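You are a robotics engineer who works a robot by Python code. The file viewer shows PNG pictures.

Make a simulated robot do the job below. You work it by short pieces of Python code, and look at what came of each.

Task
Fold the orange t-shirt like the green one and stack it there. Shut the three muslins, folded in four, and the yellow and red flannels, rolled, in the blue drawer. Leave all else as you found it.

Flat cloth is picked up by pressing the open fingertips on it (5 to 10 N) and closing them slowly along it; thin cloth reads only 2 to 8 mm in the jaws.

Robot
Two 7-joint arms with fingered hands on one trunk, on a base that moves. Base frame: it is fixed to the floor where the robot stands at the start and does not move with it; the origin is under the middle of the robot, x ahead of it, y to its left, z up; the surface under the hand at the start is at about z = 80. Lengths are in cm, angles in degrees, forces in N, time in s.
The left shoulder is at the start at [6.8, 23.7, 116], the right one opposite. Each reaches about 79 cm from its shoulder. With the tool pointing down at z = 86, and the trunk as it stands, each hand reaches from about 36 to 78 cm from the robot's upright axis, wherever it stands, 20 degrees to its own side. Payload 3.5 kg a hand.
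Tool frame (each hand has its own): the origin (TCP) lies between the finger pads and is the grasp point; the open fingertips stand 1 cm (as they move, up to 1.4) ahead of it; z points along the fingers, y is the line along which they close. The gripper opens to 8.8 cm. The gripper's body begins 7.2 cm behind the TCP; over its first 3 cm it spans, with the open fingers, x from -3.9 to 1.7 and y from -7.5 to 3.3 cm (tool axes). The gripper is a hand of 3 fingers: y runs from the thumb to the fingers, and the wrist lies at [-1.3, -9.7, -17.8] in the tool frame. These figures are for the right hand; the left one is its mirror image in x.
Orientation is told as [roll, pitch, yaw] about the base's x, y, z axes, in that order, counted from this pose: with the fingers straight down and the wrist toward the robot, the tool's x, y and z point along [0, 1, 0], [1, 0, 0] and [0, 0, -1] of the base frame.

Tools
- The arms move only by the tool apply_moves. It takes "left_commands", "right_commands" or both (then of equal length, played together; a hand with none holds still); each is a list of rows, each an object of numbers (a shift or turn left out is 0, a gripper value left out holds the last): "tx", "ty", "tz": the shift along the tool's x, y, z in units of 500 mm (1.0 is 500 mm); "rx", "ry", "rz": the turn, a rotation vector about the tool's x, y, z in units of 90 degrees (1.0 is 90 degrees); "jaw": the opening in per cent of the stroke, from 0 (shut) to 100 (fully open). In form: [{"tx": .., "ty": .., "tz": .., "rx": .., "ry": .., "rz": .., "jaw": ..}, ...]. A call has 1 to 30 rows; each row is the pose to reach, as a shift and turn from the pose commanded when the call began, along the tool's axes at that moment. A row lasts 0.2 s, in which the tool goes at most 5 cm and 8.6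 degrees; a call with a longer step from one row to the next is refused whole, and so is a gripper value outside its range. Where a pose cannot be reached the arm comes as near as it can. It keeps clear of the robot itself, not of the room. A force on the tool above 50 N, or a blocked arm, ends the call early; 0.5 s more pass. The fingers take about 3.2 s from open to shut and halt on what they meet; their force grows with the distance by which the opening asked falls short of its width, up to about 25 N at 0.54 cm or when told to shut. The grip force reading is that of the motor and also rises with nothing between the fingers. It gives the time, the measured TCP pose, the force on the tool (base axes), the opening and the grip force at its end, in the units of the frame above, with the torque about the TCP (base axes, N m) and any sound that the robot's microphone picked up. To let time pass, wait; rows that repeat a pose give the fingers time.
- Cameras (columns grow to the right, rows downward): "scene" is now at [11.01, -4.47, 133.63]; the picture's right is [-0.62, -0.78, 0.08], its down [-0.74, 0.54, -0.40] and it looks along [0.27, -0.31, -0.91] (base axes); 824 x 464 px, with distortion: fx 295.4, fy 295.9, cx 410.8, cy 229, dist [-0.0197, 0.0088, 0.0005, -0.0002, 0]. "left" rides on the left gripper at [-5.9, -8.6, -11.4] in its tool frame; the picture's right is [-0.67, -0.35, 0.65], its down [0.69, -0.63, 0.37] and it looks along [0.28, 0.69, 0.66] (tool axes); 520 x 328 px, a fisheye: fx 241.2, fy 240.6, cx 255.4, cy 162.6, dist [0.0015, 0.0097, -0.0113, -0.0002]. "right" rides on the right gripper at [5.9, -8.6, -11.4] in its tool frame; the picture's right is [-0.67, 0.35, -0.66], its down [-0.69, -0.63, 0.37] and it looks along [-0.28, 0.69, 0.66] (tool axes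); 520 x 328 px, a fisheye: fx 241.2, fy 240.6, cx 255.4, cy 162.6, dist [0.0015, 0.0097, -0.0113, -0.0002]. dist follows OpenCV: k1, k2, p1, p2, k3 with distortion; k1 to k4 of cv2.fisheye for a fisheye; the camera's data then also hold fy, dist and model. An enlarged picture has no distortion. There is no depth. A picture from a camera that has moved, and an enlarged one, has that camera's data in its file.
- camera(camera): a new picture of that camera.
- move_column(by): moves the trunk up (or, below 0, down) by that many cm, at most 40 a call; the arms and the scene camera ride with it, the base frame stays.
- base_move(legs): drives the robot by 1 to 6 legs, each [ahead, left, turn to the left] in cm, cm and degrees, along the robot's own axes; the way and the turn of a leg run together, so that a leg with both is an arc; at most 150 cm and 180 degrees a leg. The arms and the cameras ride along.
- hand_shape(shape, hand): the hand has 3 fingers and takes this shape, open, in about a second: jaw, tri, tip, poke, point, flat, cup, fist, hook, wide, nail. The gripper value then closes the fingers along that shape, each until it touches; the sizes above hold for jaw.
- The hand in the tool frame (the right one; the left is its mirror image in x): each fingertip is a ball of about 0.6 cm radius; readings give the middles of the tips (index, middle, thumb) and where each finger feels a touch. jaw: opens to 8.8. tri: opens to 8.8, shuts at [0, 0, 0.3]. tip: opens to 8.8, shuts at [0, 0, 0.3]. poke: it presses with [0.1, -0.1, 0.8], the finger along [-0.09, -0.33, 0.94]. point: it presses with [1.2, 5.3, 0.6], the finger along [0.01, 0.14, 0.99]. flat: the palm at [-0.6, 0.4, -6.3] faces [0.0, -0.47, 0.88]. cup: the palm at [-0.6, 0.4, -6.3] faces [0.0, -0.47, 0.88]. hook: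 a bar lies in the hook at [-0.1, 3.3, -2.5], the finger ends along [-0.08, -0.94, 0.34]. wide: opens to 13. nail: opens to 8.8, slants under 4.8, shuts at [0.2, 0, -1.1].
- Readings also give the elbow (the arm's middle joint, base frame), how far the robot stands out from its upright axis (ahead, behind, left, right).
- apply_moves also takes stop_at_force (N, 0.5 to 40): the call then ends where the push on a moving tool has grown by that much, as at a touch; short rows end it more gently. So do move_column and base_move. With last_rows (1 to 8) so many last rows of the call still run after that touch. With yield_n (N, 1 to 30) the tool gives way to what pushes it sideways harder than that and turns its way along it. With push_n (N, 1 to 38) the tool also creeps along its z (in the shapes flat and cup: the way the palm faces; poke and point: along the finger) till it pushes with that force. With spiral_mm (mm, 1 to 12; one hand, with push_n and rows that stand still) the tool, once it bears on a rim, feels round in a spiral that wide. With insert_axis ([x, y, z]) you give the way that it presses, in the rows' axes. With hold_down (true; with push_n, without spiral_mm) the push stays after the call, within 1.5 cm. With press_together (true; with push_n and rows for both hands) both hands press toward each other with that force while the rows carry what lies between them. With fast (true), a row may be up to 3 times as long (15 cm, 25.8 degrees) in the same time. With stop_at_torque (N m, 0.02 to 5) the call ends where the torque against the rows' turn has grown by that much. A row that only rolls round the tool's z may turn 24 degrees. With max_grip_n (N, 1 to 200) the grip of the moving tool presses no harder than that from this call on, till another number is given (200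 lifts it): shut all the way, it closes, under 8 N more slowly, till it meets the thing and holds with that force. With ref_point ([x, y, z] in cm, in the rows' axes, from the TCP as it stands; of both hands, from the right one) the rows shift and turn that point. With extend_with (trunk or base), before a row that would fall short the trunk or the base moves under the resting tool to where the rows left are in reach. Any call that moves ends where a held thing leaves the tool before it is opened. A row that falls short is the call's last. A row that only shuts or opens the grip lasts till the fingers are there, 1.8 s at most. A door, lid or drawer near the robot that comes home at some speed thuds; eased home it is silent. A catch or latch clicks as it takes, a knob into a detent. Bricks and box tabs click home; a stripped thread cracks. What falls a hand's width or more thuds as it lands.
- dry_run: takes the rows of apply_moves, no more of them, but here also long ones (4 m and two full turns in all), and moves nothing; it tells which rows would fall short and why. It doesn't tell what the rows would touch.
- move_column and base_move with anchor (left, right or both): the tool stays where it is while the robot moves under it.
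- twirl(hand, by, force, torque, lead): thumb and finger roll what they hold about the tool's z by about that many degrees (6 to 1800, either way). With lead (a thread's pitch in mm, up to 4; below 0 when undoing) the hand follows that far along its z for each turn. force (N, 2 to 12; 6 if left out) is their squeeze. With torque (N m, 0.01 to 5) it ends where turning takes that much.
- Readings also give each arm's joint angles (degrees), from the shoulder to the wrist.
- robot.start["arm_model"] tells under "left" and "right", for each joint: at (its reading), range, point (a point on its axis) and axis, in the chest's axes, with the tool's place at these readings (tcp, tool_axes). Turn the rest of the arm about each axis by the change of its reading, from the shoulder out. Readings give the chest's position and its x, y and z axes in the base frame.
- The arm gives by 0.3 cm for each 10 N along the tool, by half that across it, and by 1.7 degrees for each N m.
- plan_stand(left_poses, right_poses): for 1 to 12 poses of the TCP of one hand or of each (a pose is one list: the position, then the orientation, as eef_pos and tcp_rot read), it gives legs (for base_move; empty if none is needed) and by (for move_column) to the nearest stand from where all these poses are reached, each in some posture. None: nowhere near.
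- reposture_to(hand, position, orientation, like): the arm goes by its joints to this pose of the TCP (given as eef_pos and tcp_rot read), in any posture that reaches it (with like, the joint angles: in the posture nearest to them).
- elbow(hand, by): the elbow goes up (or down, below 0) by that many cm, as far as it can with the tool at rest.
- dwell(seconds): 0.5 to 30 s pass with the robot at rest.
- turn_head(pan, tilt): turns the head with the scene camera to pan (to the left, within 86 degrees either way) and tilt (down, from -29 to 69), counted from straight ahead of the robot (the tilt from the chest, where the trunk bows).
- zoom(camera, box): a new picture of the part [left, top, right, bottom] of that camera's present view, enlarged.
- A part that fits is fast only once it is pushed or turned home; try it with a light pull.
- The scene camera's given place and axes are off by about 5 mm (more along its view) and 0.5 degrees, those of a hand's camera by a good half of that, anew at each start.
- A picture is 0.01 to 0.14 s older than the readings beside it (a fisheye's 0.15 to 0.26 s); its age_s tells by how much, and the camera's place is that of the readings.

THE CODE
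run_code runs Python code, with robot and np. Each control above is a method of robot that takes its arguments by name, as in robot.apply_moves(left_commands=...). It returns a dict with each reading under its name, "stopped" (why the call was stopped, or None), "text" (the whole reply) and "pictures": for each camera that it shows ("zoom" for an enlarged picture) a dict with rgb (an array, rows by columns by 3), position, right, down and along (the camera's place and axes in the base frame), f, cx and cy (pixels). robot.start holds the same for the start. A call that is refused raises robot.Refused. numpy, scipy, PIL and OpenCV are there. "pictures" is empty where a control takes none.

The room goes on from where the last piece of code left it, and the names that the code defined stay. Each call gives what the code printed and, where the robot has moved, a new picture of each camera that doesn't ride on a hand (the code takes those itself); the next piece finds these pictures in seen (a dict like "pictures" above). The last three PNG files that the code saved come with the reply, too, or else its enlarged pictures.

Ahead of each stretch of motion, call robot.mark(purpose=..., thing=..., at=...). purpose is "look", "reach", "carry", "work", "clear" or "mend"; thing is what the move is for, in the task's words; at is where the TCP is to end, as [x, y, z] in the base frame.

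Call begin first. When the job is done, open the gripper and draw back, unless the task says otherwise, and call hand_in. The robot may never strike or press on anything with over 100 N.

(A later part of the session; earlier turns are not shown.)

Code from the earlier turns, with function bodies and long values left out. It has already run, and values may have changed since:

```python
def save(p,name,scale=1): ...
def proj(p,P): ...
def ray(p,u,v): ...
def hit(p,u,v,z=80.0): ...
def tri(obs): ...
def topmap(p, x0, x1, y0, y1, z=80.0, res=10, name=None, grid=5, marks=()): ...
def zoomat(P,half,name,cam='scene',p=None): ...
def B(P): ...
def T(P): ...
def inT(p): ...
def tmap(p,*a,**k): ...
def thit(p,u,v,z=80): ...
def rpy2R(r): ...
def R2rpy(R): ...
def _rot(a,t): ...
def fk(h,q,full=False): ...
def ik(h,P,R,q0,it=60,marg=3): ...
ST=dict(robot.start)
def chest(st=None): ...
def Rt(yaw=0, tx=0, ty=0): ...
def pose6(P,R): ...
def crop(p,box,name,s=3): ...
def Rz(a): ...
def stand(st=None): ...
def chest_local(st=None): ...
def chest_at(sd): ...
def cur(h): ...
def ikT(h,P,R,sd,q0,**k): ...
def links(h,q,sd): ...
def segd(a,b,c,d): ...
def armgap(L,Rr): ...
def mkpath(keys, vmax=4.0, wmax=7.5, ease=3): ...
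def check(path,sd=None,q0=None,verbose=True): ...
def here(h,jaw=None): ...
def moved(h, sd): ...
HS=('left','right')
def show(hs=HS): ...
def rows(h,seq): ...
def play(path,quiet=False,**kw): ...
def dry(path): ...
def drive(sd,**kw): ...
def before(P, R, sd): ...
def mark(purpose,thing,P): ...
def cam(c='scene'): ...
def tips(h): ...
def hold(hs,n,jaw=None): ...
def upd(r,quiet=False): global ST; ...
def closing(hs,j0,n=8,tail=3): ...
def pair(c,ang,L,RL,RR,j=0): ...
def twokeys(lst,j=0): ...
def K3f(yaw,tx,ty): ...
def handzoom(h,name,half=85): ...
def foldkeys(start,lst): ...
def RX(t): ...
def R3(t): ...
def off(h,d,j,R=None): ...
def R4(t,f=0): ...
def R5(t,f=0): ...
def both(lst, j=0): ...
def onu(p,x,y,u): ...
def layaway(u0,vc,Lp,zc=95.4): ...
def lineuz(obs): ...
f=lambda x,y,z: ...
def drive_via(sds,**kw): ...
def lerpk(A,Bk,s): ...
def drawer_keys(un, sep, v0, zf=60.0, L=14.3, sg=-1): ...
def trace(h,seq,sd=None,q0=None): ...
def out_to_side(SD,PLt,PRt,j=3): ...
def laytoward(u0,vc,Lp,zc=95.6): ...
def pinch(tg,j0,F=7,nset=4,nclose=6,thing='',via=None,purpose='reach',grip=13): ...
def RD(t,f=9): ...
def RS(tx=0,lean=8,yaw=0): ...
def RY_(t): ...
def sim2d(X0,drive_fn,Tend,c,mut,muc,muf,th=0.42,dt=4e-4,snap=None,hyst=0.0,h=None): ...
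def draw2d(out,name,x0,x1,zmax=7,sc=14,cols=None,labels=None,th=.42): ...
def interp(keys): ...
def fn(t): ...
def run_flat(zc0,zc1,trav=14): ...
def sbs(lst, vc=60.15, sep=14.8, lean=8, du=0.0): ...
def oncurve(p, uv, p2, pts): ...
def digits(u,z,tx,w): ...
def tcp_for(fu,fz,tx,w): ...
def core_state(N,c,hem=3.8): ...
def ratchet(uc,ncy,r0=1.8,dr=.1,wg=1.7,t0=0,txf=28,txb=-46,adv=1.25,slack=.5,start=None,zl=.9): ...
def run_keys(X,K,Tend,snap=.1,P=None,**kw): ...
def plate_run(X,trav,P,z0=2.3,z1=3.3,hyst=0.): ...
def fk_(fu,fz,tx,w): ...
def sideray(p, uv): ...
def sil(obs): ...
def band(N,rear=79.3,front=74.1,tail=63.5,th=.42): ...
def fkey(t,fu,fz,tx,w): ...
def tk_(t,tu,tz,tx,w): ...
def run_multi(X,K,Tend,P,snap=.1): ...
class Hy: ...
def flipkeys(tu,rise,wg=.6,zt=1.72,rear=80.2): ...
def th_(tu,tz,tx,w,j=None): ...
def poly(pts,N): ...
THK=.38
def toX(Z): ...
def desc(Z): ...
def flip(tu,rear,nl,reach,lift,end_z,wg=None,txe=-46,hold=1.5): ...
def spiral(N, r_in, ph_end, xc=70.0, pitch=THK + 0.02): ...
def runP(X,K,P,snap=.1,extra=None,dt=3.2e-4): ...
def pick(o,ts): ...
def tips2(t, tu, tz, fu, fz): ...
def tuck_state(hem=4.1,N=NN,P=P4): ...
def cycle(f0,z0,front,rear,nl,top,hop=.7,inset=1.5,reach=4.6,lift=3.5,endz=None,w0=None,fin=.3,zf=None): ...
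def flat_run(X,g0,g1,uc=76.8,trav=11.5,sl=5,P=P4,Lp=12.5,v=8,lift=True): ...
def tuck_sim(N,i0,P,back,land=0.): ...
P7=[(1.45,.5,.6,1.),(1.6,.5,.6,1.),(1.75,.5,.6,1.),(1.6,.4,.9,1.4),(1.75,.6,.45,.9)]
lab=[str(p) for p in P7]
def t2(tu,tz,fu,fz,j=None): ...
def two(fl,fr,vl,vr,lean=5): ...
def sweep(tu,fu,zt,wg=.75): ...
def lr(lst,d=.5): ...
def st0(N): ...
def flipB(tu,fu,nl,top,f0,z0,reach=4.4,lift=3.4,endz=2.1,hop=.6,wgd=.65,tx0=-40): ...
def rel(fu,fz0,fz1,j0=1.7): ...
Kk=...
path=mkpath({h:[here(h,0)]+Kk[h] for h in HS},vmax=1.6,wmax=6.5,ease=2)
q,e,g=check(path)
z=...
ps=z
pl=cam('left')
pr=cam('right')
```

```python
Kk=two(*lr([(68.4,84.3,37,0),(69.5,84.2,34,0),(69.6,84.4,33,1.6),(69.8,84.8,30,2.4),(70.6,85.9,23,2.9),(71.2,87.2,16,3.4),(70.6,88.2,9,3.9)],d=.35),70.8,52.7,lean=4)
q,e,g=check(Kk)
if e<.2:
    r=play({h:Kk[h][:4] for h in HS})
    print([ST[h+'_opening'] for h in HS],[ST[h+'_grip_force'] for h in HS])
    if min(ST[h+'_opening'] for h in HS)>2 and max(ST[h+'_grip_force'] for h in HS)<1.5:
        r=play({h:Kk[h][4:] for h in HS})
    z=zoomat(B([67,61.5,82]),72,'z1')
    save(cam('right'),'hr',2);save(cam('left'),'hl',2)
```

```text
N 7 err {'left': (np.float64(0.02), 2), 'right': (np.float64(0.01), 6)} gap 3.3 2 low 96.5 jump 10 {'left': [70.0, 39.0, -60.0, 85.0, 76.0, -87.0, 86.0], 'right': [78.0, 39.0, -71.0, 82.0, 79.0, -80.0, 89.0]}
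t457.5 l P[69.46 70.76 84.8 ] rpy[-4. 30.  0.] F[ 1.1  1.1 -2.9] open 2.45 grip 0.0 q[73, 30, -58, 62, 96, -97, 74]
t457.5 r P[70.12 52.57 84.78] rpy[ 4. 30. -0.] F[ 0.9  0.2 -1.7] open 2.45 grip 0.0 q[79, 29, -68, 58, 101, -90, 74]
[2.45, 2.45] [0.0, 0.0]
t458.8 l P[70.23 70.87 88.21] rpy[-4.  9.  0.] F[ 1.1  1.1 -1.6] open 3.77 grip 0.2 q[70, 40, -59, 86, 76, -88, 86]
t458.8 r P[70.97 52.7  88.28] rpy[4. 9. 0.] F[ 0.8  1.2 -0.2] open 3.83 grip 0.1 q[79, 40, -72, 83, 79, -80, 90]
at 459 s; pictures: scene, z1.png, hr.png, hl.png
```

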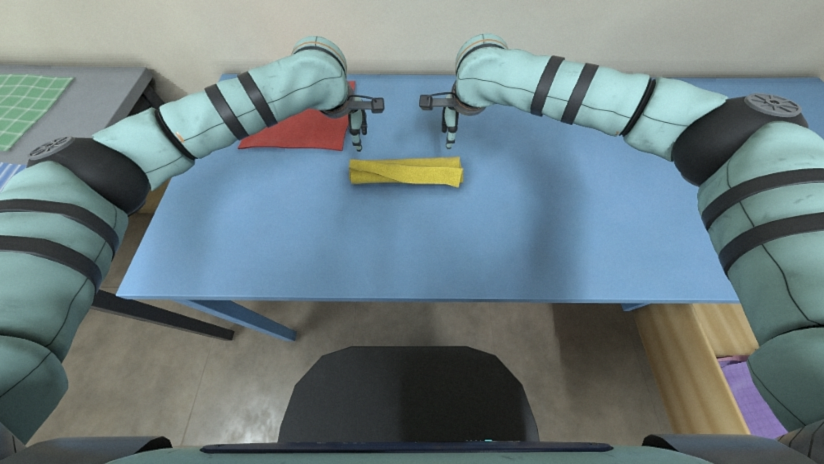

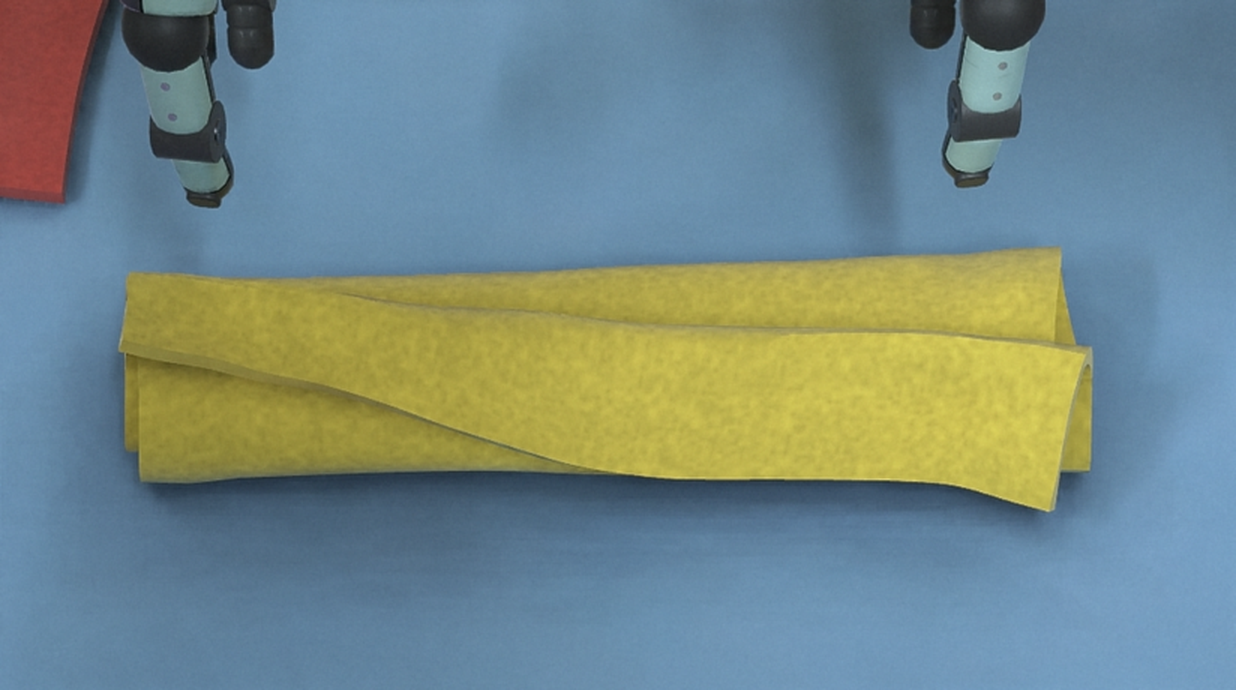

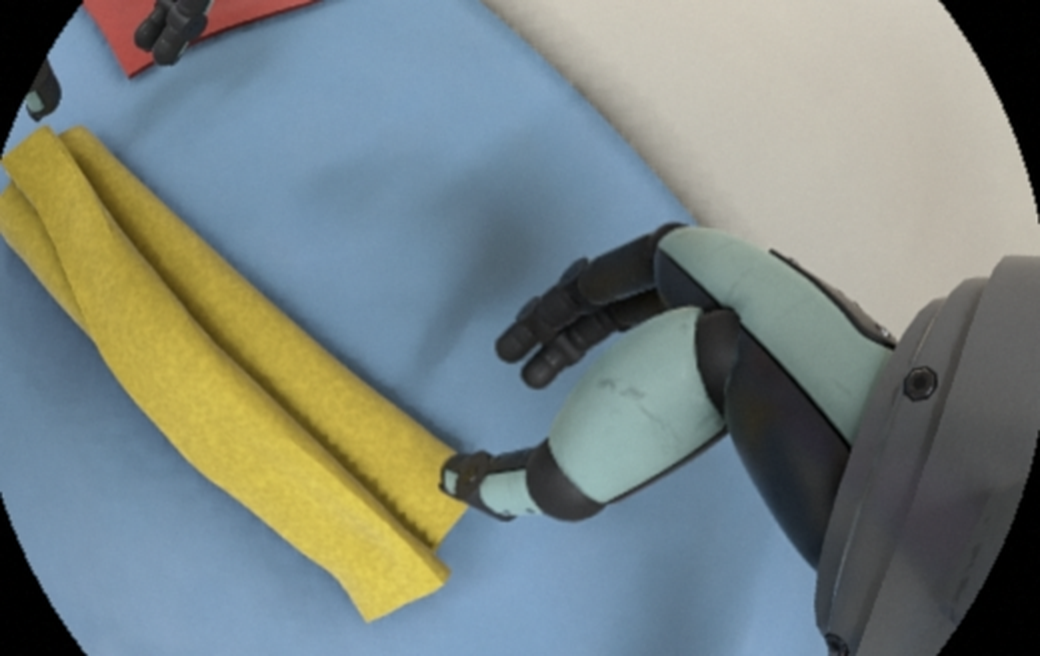

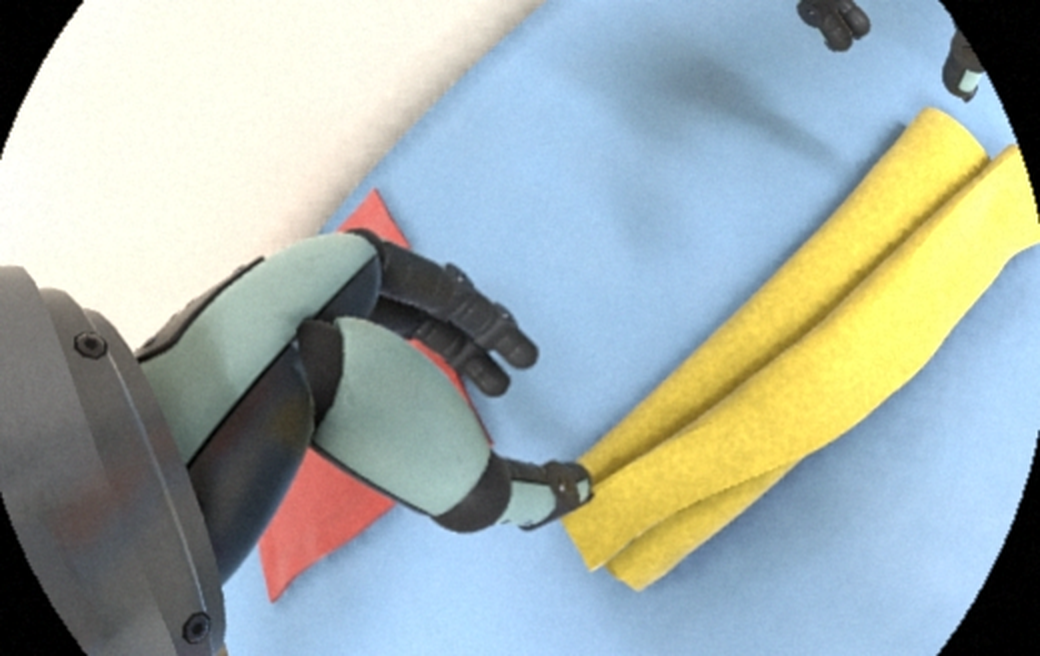

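```python
ps=z;pl=cam('left');pr=cam('right')
print('cornerR',np.round(T(tri([(ps,1053/1.5,511/1.5),(pr,367/2,622/2)])),1),'crestR',np.round(T(tri([(ps,1088/1.5,348/1.5),(pr,448/2,573/2)])),1),'cornerL',np.round(T(tri([(ps,120/1.5,350/1.5),(pl,592/2,572/2)])),1))
sil({'s rear':(ps,(600/1.5,268/1.5)),'r rear':(pr,(290/2,325/2)),'l rear':(pl,(760/2,290/2)),'s frontL':(ps,(300/1.5,475/1.5)),'l frontL':(pl,(740/2,512/2)),'s frontR':(ps,(1075/1.5,470/1.5))})
def polyN(pts,N):
    pts=np.array(pts,float);s=np.r_[0,np.cumsum(np.linalg.norm(np.diff(pts,axis=0),axis=1))];print('len',round(s[-1],1))
    d=pts[-1]-pts[-2];return poly(np.r_[pts,[pts[-1]+d/np.linalg.norm(d)*5]],N)
XW=polyN([[68.6,.6],[66.7,.6],[66.2,1.5],[66.9,2.3],[70,2.5],[71.2,1.5],[70.5,.2],[65.4,.2],[64.6,1.3],[65.4,2.5],[67,2.85],[67.5,3.4],[66.8,3.9],[63.3,3.3]],26)
K=[fkey(0,61.8,2.6,8,7.5),fkey(.5,63.3,3.2,8,7.5),fkey(1,66,3.9,8,7.6),fkey(1.5,69,3.9,8,7.8),fkey(1.9,71.5,3.6,8,8),fkey(2.3,73.3,2.5,4,8.2),tips2(2.7,63.9,1.0,73.4,.9),
   (4.9,68.2,1.3,-12,1.7),(5.4,68.2,3.5,-12,1.7),(6,68.2,6,10,1.7),(6.6,68.2,2.4,22,1.7),(6.9,68.5,1.9,22,1.7),(8.2,68.5,2.6,10,6),(8.8,68.5,7,10,6.5),(10,68.5,7,10,6.5)]
o=runP(XW,K,P7);print([[float(v) for v in desc(Z).values()] for Z in o[-1][1]])
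draw2d(pick(o,(0,1,1.5,1.9,2.3,2.7,3.8,4.9,6,6.9,8.2,10)),'s1',58,80,zmax=7,sc=10,labels=lab)
```

```text
cornerR [63.  49.9 80.5] crestR [66.6 49.  82.9] cornerL [65.4 73.9 83.7]
s rear [[71.0, 62.0], [70.3, 62.0], [69.6, 62.0]]
r rear [[71.7, 60.0], [71.4, 59.9], [71.1, 59.8]]
l rear [[71.1, 61.5], [70.8, 61.7], [70.5, 61.8]]
s frontL [[64.0, 69.8], [63.4, 69.7], [62.8, 69.5]]
l frontL [[64.2, 68.3], [64.2, 68.2], [64.1, 68.1]]
s frontR [[64.3, 49.5], [63.7, 49.7], [63.1, 49.8]]
len 24.8
[[201.0, 66.4, 73.5, 7.0, 72.1], [203.0, 67.3, 75.0, 7.0, 72.1], [238.0, 66.9, 75.5, 7.0, 72.1], [229.0, 66.3, 74.7, 7.0, 72.1], [21.0, 67.1, 80.0, 7.0, 72.1]]
at 459 s; pictures: s1.png
```

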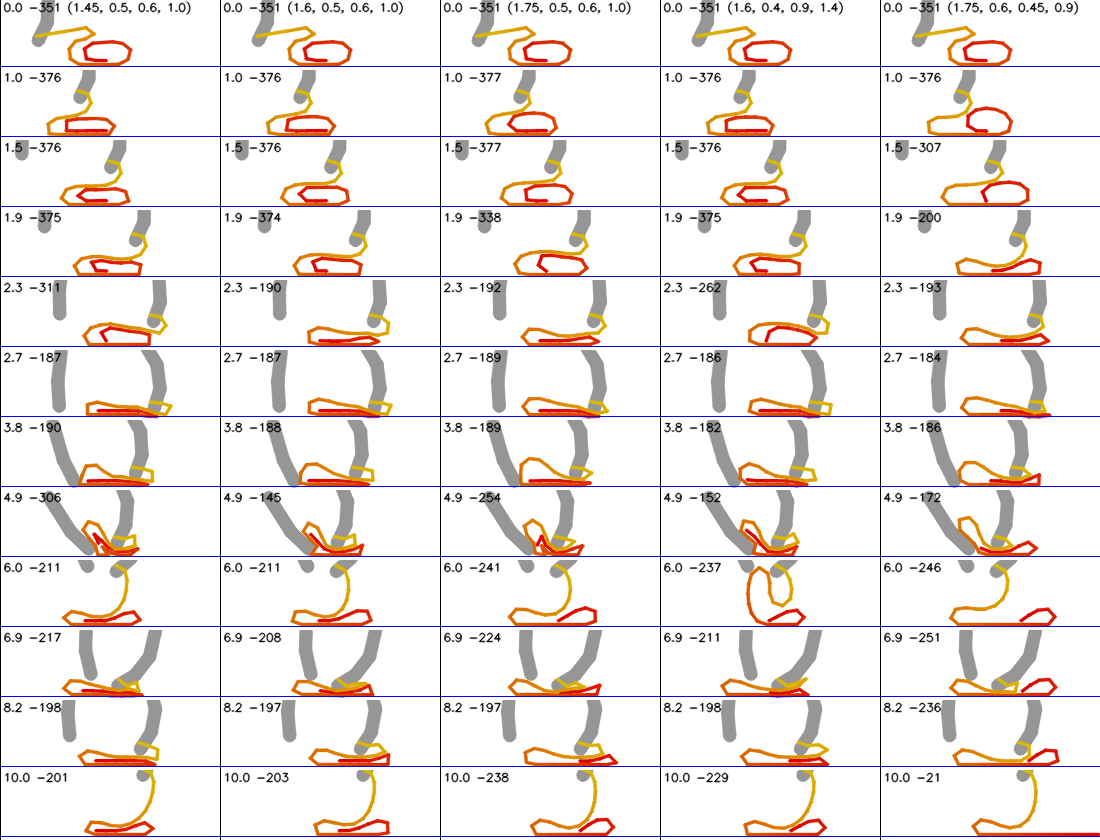

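```python
def core(N,P1,extra=0.,xc=77.,asp=1.15):
    # round core of perimeter P1 (+extra overlap) lying on the tail
    r=P1/2/np.pi;th=np.linspace(-(extra)/r,2*np.pi,400);rr=r+THK*(th/2/np.pi-.5)
    # start at the hem edge, going backward along the winding
    ang=-np.pi/2-th;Zc=rr*np.cos(ang)*asp**.5+1j*rr*np.sin(ang)/asp**.5
    Zc=Zc-Zc[-1]+xc+1j*THK/2
    return poly(np.r_[toX(Zc),[[xc-30,THK/2]]],N)
P8=[(1.45,.5,.6,1.),(1.6,.5,.6,.8),(1.6,.5,.6,1.1),(1.75,.5,.6,1.),(1.6,.5,.9,1.4)];lab=[str(p) for p in P8]
outs=[]
for N_,P1,fz in ((23,9,.65),(23,10.5,.65),(18,9.5,.65),(28,9.5,.65)):
    X=core(N_,P1,.8);rear=X[:,0].max()+.75
    K=[fkey(0,rear,fz,18,7),fkey(.6,rear,fz,18,7),fkey(3.6,rear-13,fz,18,7),fkey(4,rear-13,fz,18,7)]
    o=runP(X,K,P8);sel=pick(o,(.6,2.0,4));outs+=sel
    print(N_,P1,[(desc(Z)['turn'],float(desc(Z)['tail'])) for Z in o[-1][1]],round(X[-1,0],1))
draw2d(outs,'s1',52,82,zmax=5,sc=8.4,labels=lab)
```

```text
23 9 [(360, 48.8), (362, 48.7), (362, 48.7), (363, 48.7), (362, 48.7)] 61.4
23 10.5 [(360, 50.1), (360, 50.2), (360, 50.2), (367, 51.2), (360, 50.2)] 62.9
18 9.5 [(360, 49.7), (360, 49.7), (360, 49.7), (361, 49.7), (360, 49.7)] 61.7
28 9.5 [(360, 50.2), (362, 50.2), (361, 50.2), (370, 50.1), (366, 50.1)] 62.0
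at 459 s; pictures: s1.png
```

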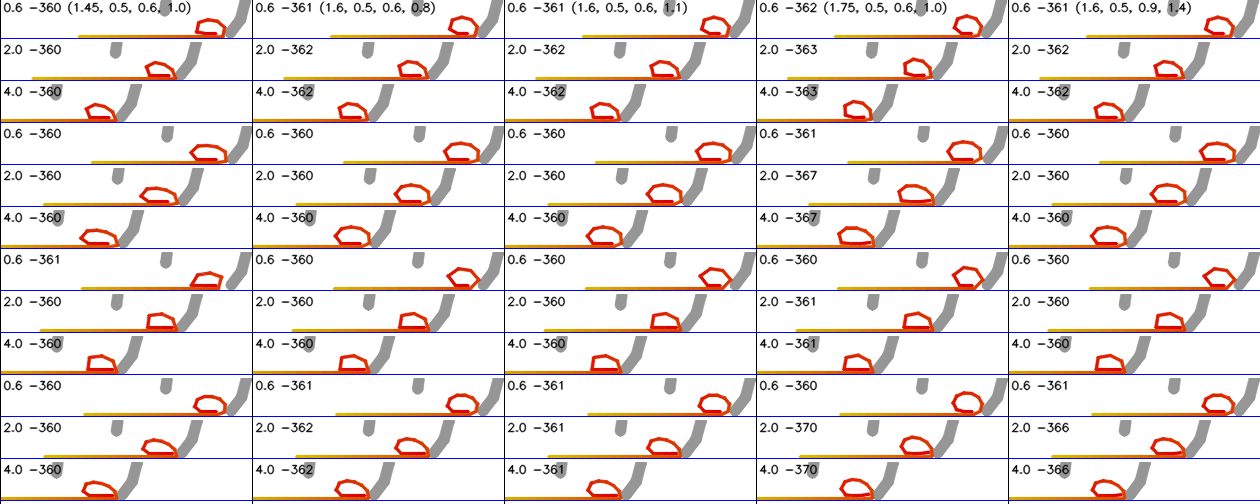

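```python
import inspect, time
show(); print(stand())
z=zoomat(B([67.5,61.7,82]),75,'y_zoom')
pl=cam('left');pr=cam('right');save(pl,'y_left',2);save(pr,'y_right',2)
```

```text
t458.8 l P[70.23 70.87 88.21] rpy[-4.  9.  0.] F[ 1.1  1.1 -1.6] open 3.77 grip 0.2 q[70, 40, -59, 86, 76, -88, 86]
t458.8 r P[70.97 52.7  88.28] rpy[4. 9. 0.] F[ 0.8  1.2 -0.2] open 3.83 grip 0.1 q[79, 40, -72, 83, 79, -80, 90]
[11.4752877  60.66886411  0.2       ]
at 459 s; pictures: y_zoom.png, y_left.png, y_right.png
```

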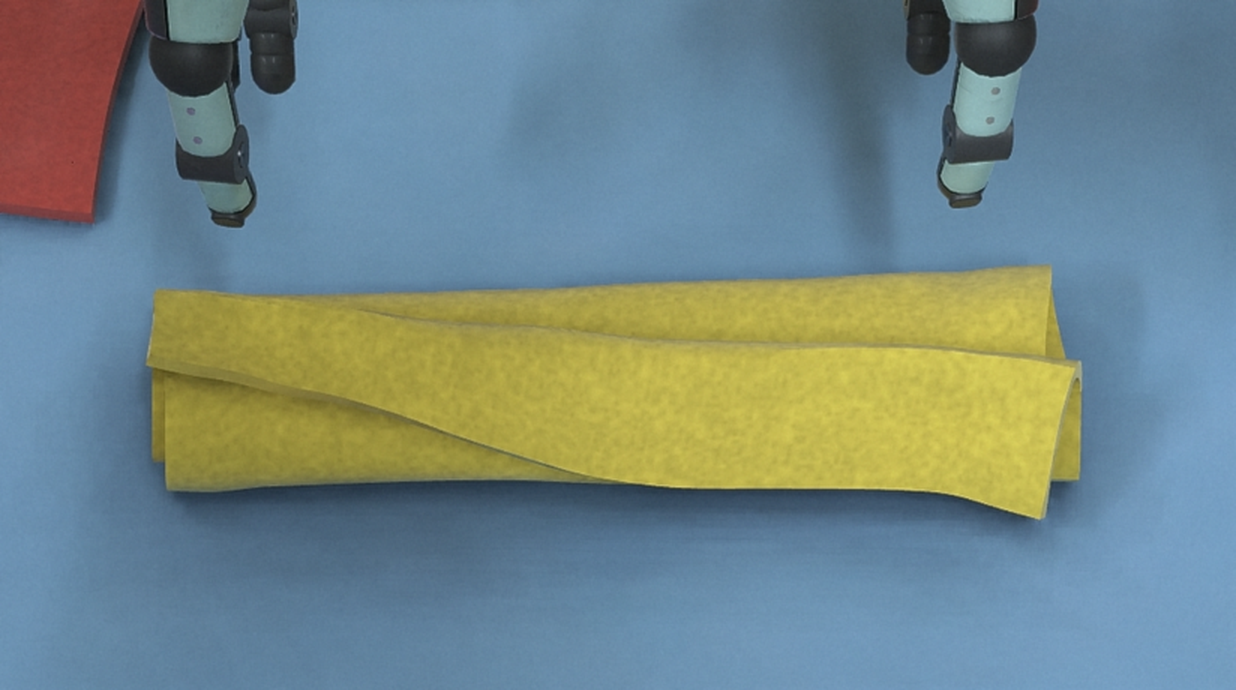

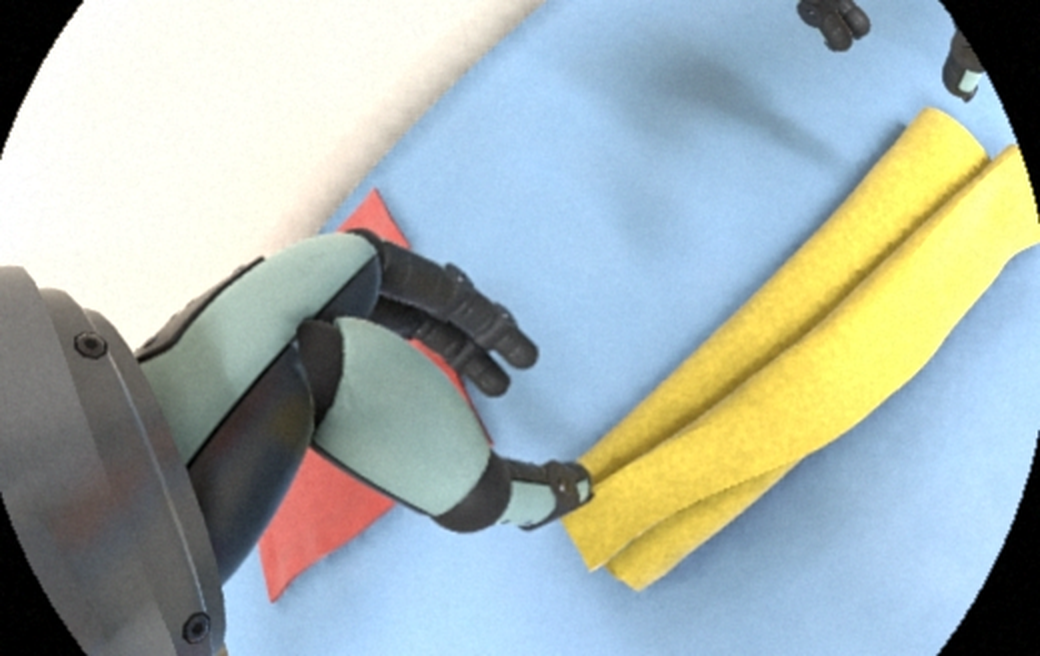

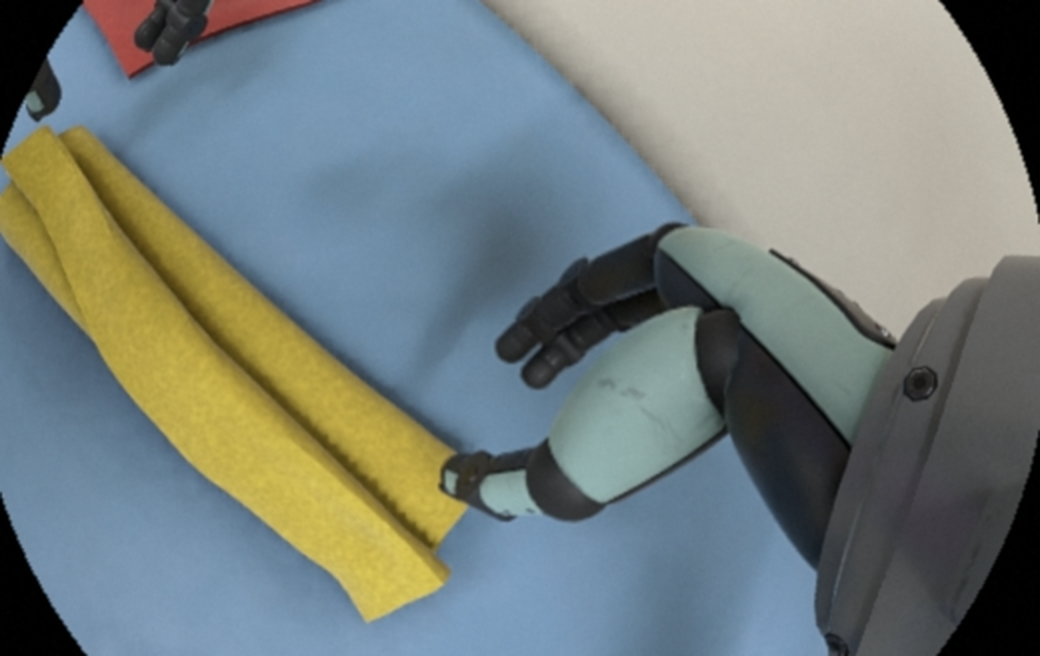

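```python
zl=robot.zoom(camera='left',box=[250,60,520,310])['pictures']['zoom'];save(zl,'zl',1.6)
zr=robot.zoom(camera='right',box=[0,70,270,320])['pictures']['zoom'];save(zr,'zr',1.6)
print(zl['rgb'].shape,zr['rgb'].shape,z['rgb'].shape,THK)
print(T(zl['position']),T(zr['position']),T(z['position']))
```

```text
(520, 520, 3) (520, 520, 3) (460, 824, 3) 0.38
[ 63.60532206  65.87293151 101.3       ] [ 64.37408252  57.73927259 101.29      ] [ 24.87205669  60.56551656 133.95      ]
at 459 s; pictures: zl.png, zr.png
```

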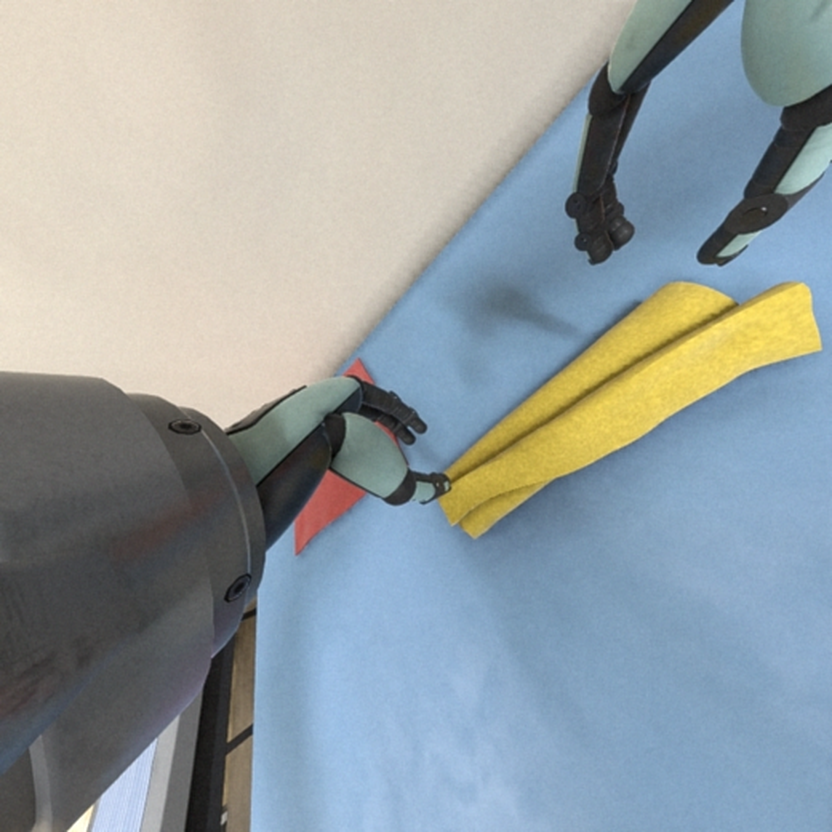

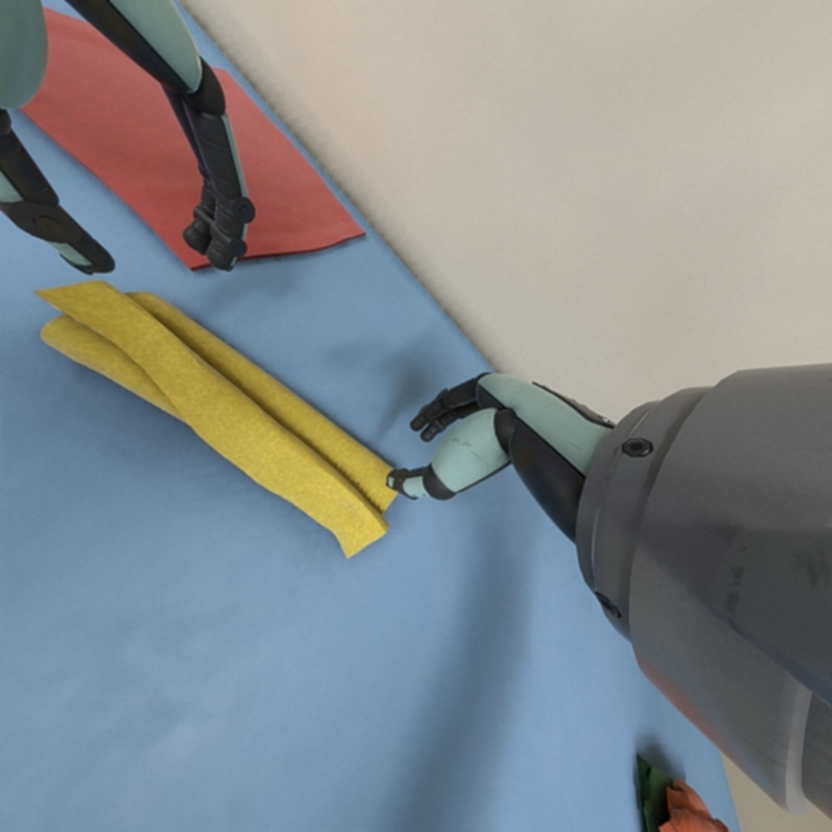

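```python
eR=np.array([(35,292),(80,322),(125,352),(160,390),(185,422),(225,457),(265,490),(310,515),(335,533),(348,558)])/1.6
eL=np.array([(452,526),(475,508),(510,490),(552,481),(600,460),(640,438),(680,408),(745,372),(780,362),(821,350)])/1.6
for uv in [(148,364),(250,377),(350,402),(450,440),(550,470),(620,483),(700,488),(850,490),(940,494),(1000,508),(1043,518)]:
    print(uv,oncurve(z,np.array(uv)/1.5,zr,eR),oncurve(z,np.array(uv)/1.5,zl,eL))
cR=np.array([(102,281),(140,310),(200,357),(265,410),(330,463),(375,508),(388,528)])/1.6
print('crest')
for uv in [(155,290),(360,310),(500,327),(650,340),(850,345),(1000,353),(1080,362)]:
    print(uv,oncurve(z,np.array(uv)/1.5,zr,cR))
fR=np.array([(150,293),(200,328),(270,375),(340,425),(390,465)])/1.6
print('far')
for uv in [(260,296),(450,290),(600,285),(750,280),(900,275),(1050,266)]:
    print(uv,oncurve(z,np.array(uv)/1.5,zr,fR))
nR=np.array([(42,340),(90,370),(140,397),(180,420)])/1.6
print('near')
for uv in [(167,490),(300,484),(450,480),(560,481)]:
    print(uv,oncurve(z,np.array(uv)/1.5,zr,nR))
```

```text
(148, 364) (array([66.1, 74.3, 82.9]), np.float64(0.1)) (array([65.4, 74. , 83.7]), np.float64(1.5))
(250, 377) (array([66.3, 71.6, 82.1]), np.float64(0.2)) (array([65.6, 71.5, 83. ]), np.float64(0.3))
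(350, 402) (array([65.8, 69. , 81.7]), np.float64(0.2)) (array([65.3, 68.9, 82.3]), np.float64(0.1))
(450, 440) (array([65. , 66.3, 81.1]), np.float64(0.3)) (array([64.6, 66.2, 81.7]), np.float64(0.0))
(550, 470) (array([64.6, 63.6, 80.3]), np.float64(0.5)) (array([63.9, 63.5, 81.2]), np.float64(0.1))
(620, 483) (array([64.4, 61.6, 80. ]), np.float64(0.4)) (array([63.7, 61.6, 81. ]), np.float64(0.2))
(700, 488) (array([64.1, 59.5, 80.1]), np.float64(0.4)) (array([63.5, 59.5, 80.9]), np.float64(0.3))
(850, 490) (array([64.2, 55.3, 79.9]), np.float64(0.4)) (array([63.7, 55.4, 80.7]), np.float64(0.4))
(940, 494) (array([64.2, 52.8, 79.8]), np.float64(0.1)) (array([63.5, 53. , 80.8]), np.float64(0.3))
(1000, 508) (array([64. , 51.2, 79.4]), np.float64(0.2)) (array([63.4, 51.3, 80.3]), np.float64(0.1))
(1043, 518) (array([63.5, 50. , 79.7]), np.float64(0.1)) (array([62.9, 50.2, 80.6]), np.float64(0.2))
crest
(155, 290) (array([68.8, 74.4, 82.7]), np.float64(0.2))
(360, 310) (array([68.9, 68.9, 81.8]), np.float64(0.1))
(500, 327) (array([68.9, 65. , 81.1]), np.float64(0.7))
(650, 340) (array([68.8, 60.8, 80.7]), np.float64(0.1))
(850, 345) (array([68.4, 55.3, 81. ]), np.float64(0.3))
(1000, 353) (array([67.7, 51.2, 81.6]), np.float64(0.3))
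(1080, 362) (array([67.1, 49.1, 81.9]), np.float64(0.1))
far
(260, 296) (array([71.6, 72.2, 79.2]), np.float64(0.2))
(450, 290) (array([72.4, 66.8, 78.6]), np.float64(0.1))
(600, 285) (array([72.7, 62.3, 78.4]), np.float64(0.2))
(750, 280) (array([73. , 57.9, 78.3]), np.float64(0.0))
(900, 275) (array([72.9, 53.5, 78.7]), np.float64(0.1))
(1050, 266) (array([73.6, 48.9, 78.4]), np.float64(5.2))
near
(167, 490) (array([64.4, 74.2, 79.5]), np.float64(0.1))
(300, 484) (array([64.6, 70.5, 79.5]), np.float64(0.2))
(450, 480) (array([64.6, 66.3, 79.8]), np.float64(4.1))
(560, 481) (array([63.5, 63.2, 81.3]), np.float64(28.1))
at 459 s; pictures: none, as the robot has not moved
```

```python
print('red corner scene',thit(z,93/1.5,221/1.5,80.05),'right',thit(zr,191/1.6,269/1.6,80.1))
print('red far-left corner: left',thit(zl,297/1.6,554/1.6,80.2))
for h in HS:
    tp=tips(h);print(h,np.round(tp,2).tolist(),np.round(proj(z,np.array([B(t) for t in tp]))*1.5,0).tolist(), np.round(proj(zl,np.array([B(t) for t in tp]))*1.6,0).tolist(),np.round(proj(zr,np.array([B(t) for t in tp]))*1.6,0).tolist())
print('corner R',T(tri([(zl,821/1.6,350/1.6),(zr,348/1.6,558/1.6)])),'corner L',T(tri([(zl,452/1.6,526/1.6),(zr,35/1.6,292/1.6)])))
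za=zoomat(B([67,51,82]),22,'ya');zb=zoomat(B([67,72.5,82]),22,'yb')
```

```text
red corner scene [73.64251863 77.14768068 80.05      ] right [74.9842029  77.25007163 80.1       ]
red far-left corner: left [ 74.90819154 101.93971469  80.2       ]
left [[72.64, 70.33, 87.57], [72.64, 71.87, 87.5], [67.62, 70.93, 88.4]] [[289.0, 52.0], [231.0, 54.0], [246.0, 174.0]] [[419.0, 427.0], [407.0, 438.0], [439.0, 481.0]] [[216.0, 264.0], [193.0, 244.0], [83.0, 262.0]]
right [[73.44, 53.17, 87.59], [73.46, 51.76, 87.49], [68.36, 52.69, 88.42]] [[942.0, 32.0], [994.0, 34.0], [974.0, 154.0]] [[593.0, 258.0], [611.0, 241.0], [703.0, 256.0]] [[413.0, 428.0], [423.0, 438.0], [391.0, 482.0]]
corner R [62.82116044 49.96929197 81.80204498] corner L [65.56942238 73.26567245 84.95505638]
at 459 s; pictures: ya.png, yb.png
```

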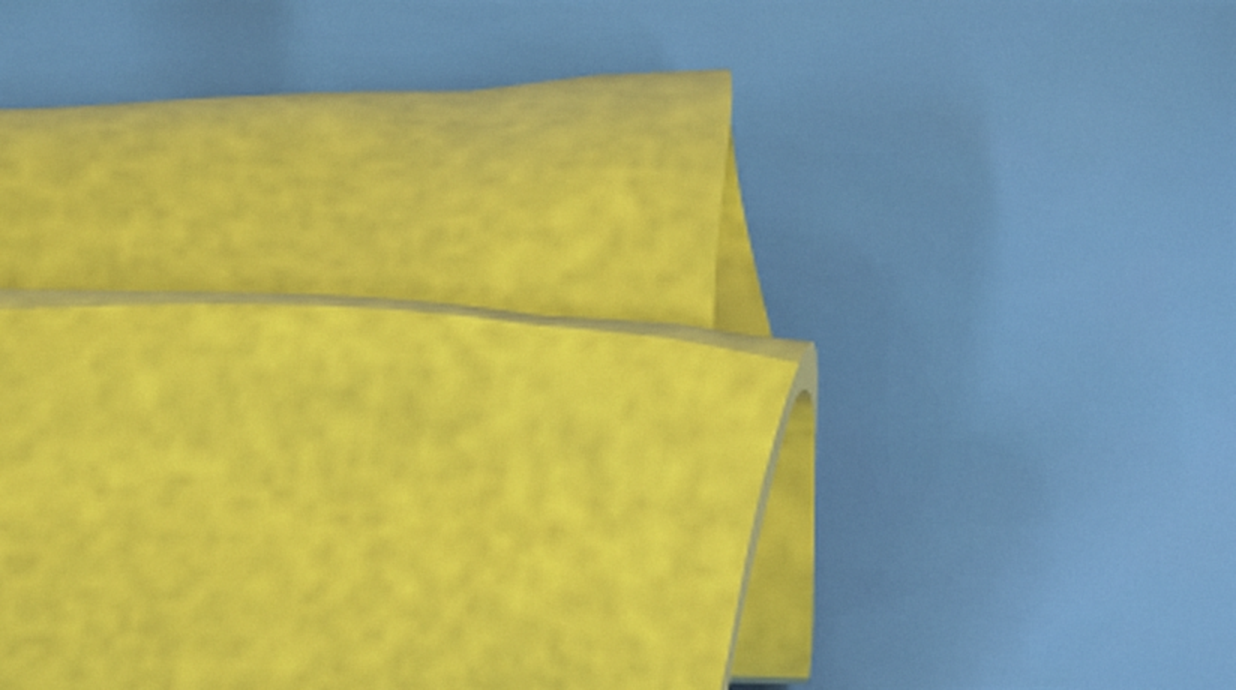

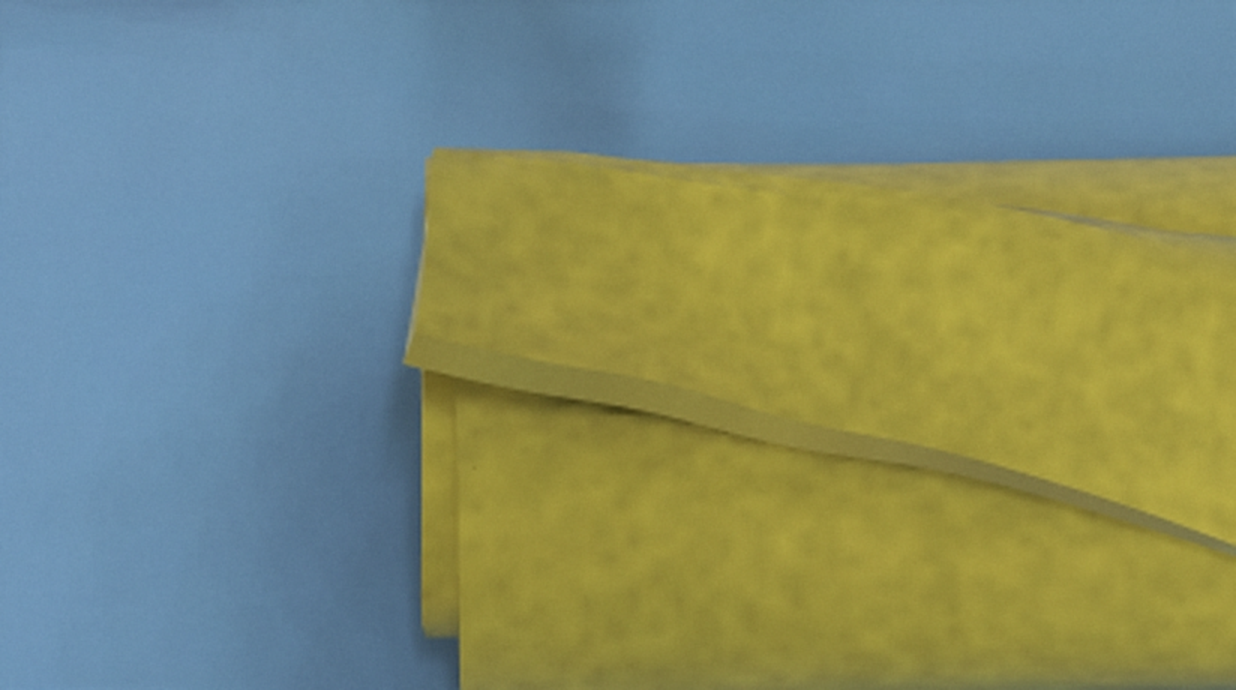

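```python
def runC(X,capf,Tend,P=P7,dt=3.2e-4):
    c_,mt,mc,mf=[np.array(a,float) for a in zip(*P)]
    return sim2d(X,lambda t:(capf(t),None),Tend,c_,mt,mc,mf,snap=.05,th=THK,dt=dt)
def flatstroke(X,gap,u0,D,Ts=3.0,Lh=13,slope=0,P=P7):
    def capf(t):
        zz=gap+.6+max(0,(.5-t)/.5)*2.0+max(0,t-.5-Ts)*6
        s=np.clip((t-.5)/Ts,0,1)*D
        a=u0-s+1j*zz
        return np.array([[a,a+Lh]])
    return runC(X,capf,Ts+1.5,P)
t0=time.time()
X=core(21,10.5,1.0)
o=flatstroke(X,2.0,75,24)
draw2d(pick(o,[0,.5,.9,1.3,1.7,2.1,2.5,2.9,3.3,3.6,4.5]),'m1',58,82,zmax=5.5,sc=12)
o=flatstroke(X,1.5,75,24)
draw2d(pick(o,[0,.5,.9,1.3,1.7,2.1,2.5,2.9,3.3,3.6,4.5]),'m2',58,82,zmax=5.5,sc=12)
print(time.time()-t0)
```

```text
5.0159525871276855
at 459 s; pictures: m1.png, m2.png
```

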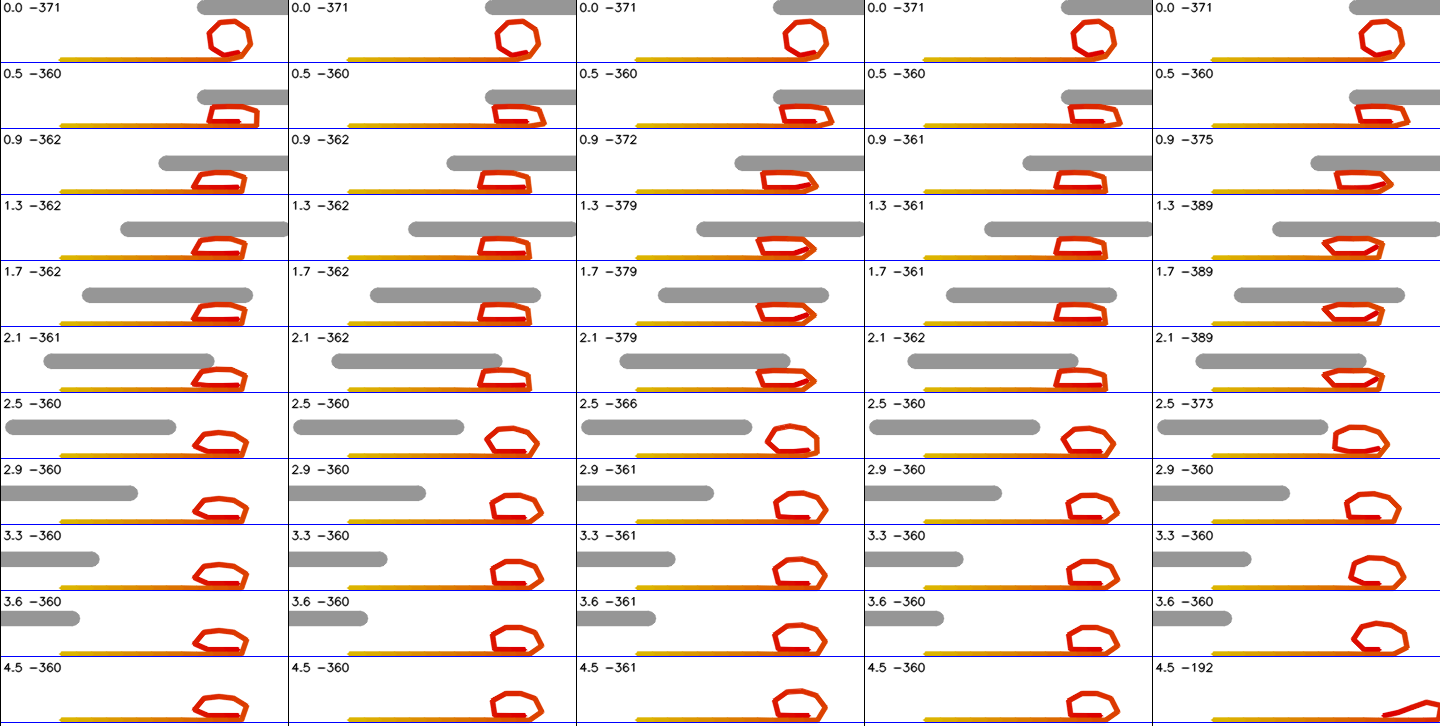

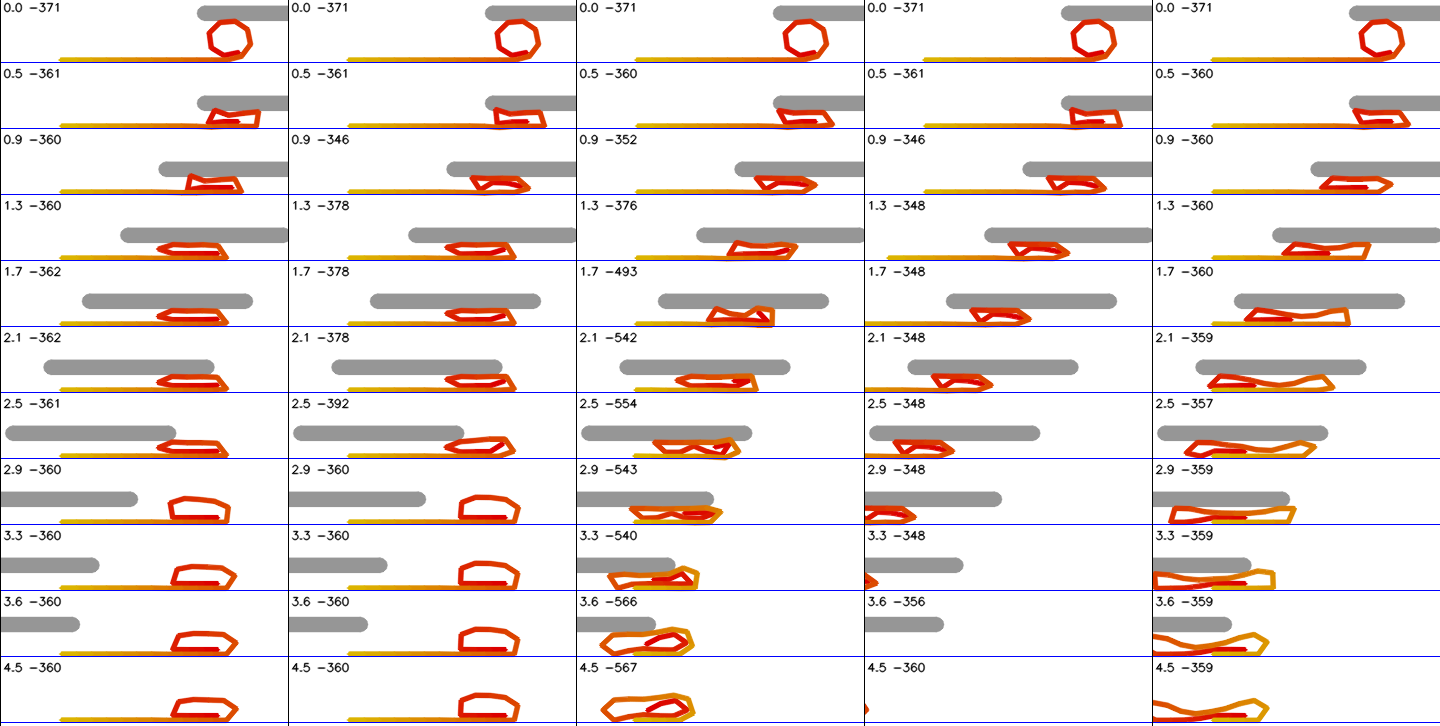

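```python
def spiral(N,P1,rot=0.,xc=70.,gap=None):
    gap=gap or THK
    th=np.linspace(0,8*np.pi,3000);r=P1/2/np.pi+gap*(th/2/np.pi-.5)
    Zc=r*np.exp(-1j*th);X=poly(toX(Zc),N);Z=X[:,0]+1j*X[:,1]
    Z=Z*np.exp(1j*(-np.pi/2-np.angle(Z[-1])-np.radians(rot)))   # outer end rot deg past the bottom
    Z=Z+xc-1j*(Z.imag.min()-THK/2);return toX(Z)
def geo(Z):
    c=Z.mean();return -np.unwrap(np.angle(Z-c))[[0,-1]]@[-1,1]/2/np.pi
res=[]
for P1 in (7.5,9,10.5,12):
    for rot in (20,70,-60):
        o=runC(spiral(21,P1,rot),lambda t:None,2.0)
        Z=o[-1][1];res.append((P1+rot/1000,Z-Z.real.mean(1,keepdims=True),None))
        print(P1,rot,[(desc(x)['turn'],round(geo(x),2),round(np.ptp(x.real)+.4,1),round(x.imag.max()+.2,1)) for x in Z])
draw2d(res,'m1',-8,8,zmax=5,sc=13)
```

```text
7.5 20 [(909, np.float64(2.8), np.float64(4.7), np.float64(3.2)), (910, np.float64(2.77), np.float64(4.7), np.float64(3.4)), (912, np.float64(2.76), np.float64(4.6), np.float64(3.5)), (912, np.float64(2.78), np.float64(4.6), np.float64(3.5)), (718, np.float64(2.36), np.float64(7.6), np.float64(3.3))]
7.5 70 [(721, np.float64(2.44), np.float64(7.4), np.float64(2.8)), (721, np.float64(2.42), np.float64(7.5), np.float64(3.1)), (721, np.float64(2.41), np.float64(7.5), np.float64(3.3)), (723, np.float64(2.43), np.float64(7.5), np.float64(3.1)), (573, np.float64(1.9), np.float64(10.9), np.float64(2.8))]
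7.5 -60 [(867, np.float64(2.63), np.float64(5.4), np.float64(3.1)), (846, np.float64(2.61), np.float64(5.7), np.float64(3.2)), (832, np.float64(2.59), np.float64(5.7), np.float64(3.3)), (835, np.float64(2.6), np.float64(5.7), np.float64(3.3)), (835, np.float64(2.6), np.float64(5.9), np.float64(3.2))]
9 20 [(861, np.float64(2.5), np.float64(5.3), np.float64(3.1)), (738, np.float64(2.4), np.float64(5.3), np.float64(3.2)), (738, np.float64(2.39), np.float64(5.0), np.float64(3.5)), (738, np.float64(2.41), np.float64(5.3), np.float64(3.1)), (720, np.float64(2.33), np.float64(6.0), np.float64(3.4))]
9 70 [(722, np.float64(2.41), np.float64(6.4), np.float64(3.1)), (721, np.float64(2.38), np.float64(6.3), np.float64(3.3)), (719, np.float64(2.36), np.float64(6.3), np.float64(3.5)), (720, np.float64(2.37), np.float64(6.4), np.float64(3.3)), (720, np.float64(2.36), np.float64(6.3), np.float64(3.4))]
9 -60 [(764, np.float64(2.48), np.float64(6.9), np.float64(2.5)), (770, np.float64(2.45), np.float64(6.5), np.float64(2.9)), (766, np.float64(2.39), np.float64(6.1), np.float64(3.2)), (768, np.float64(2.44), np.float64(6.4), np.float64(3.0)), (767, np.float64(2.39), np.float64(6.1), np.float64(3.2))]
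10.5 20 [(720, np.float64(2.31), np.float64(5.8), np.float64(2.8)), (721, np.float64(2.28), np.float64(5.6), np.float64(3.2)), (721, np.float64(2.25), np.float64(5.4), np.float64(3.4)), (720, np.float64(2.26), np.float64(5.4), np.float64(3.3)), (722, np.float64(2.27), np.float64(5.5), np.float64(3.4))]
10.5 70 [(713, np.float64(2.04), np.float64(6.6), np.float64(2.9)), (712, np.float64(2.08), np.float64(6.3), np.float64(3.2)), (568, np.float64(1.99), np.float64(8.8), np.float64(2.8)), (718, np.float64(2.1), np.float64(6.1), np.float64(3.2)), (570, np.float64(1.99), np.float64(8.8), np.float64(2.8))]
10.5 -60 [(708, np.float64(2.15), np.float64(7.0), np.float64(2.5)), (700, np.float64(2.13), np.float64(6.5), np.float64(3.0)), (592, np.float64(2.0), np.float64(7.6), np.float64(2.7)), (722, np.float64(2.14), np.float64(6.1), np.float64(3.2)), (590, np.float64(2.0), np.float64(7.6), np.float64(2.7))]
12 20 [(727, np.float64(1.93), np.float64(6.2), np.float64(2.7)), (722, np.float64(1.94), np.float64(6.1), np.float64(2.9)), (549, np.float64(1.94), np.float64(6.5), np.float64(2.7)), (721, np.float64(1.94), np.float64(6.1), np.float64(2.8)), (550, np.float64(1.94), np.float64(6.6), np.float64(2.7))]
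12 70 [(540, np.float64(1.97), np.float64(7.5), np.float64(2.2)), (550, np.float64(1.97), np.float64(7.5), np.float64(2.4)), (559, np.float64(1.97), np.float64(7.1), np.float64(2.7)), (549, np.float64(1.97), np.float64(7.5), np.float64(2.4)), (560, np.float64(1.97), np.float64(7.2), np.float64(2.7))]
12 -60 [(562, np.float64(1.98), np.float64(8.0), np.float64(2.4)), (567, np.float64(1.97), np.float64(8.1), np.float64(2.4)), (579, np.float64(1.96), np.float64(7.7), np.float64(2.7)), (567, np.float64(1.97), np.float64(8.1), np.float64(2.5)), (580, np.float64(1.97), np.float64(7.7), np.float64(2.7))]
at 459 s; pictures: m1.png
```

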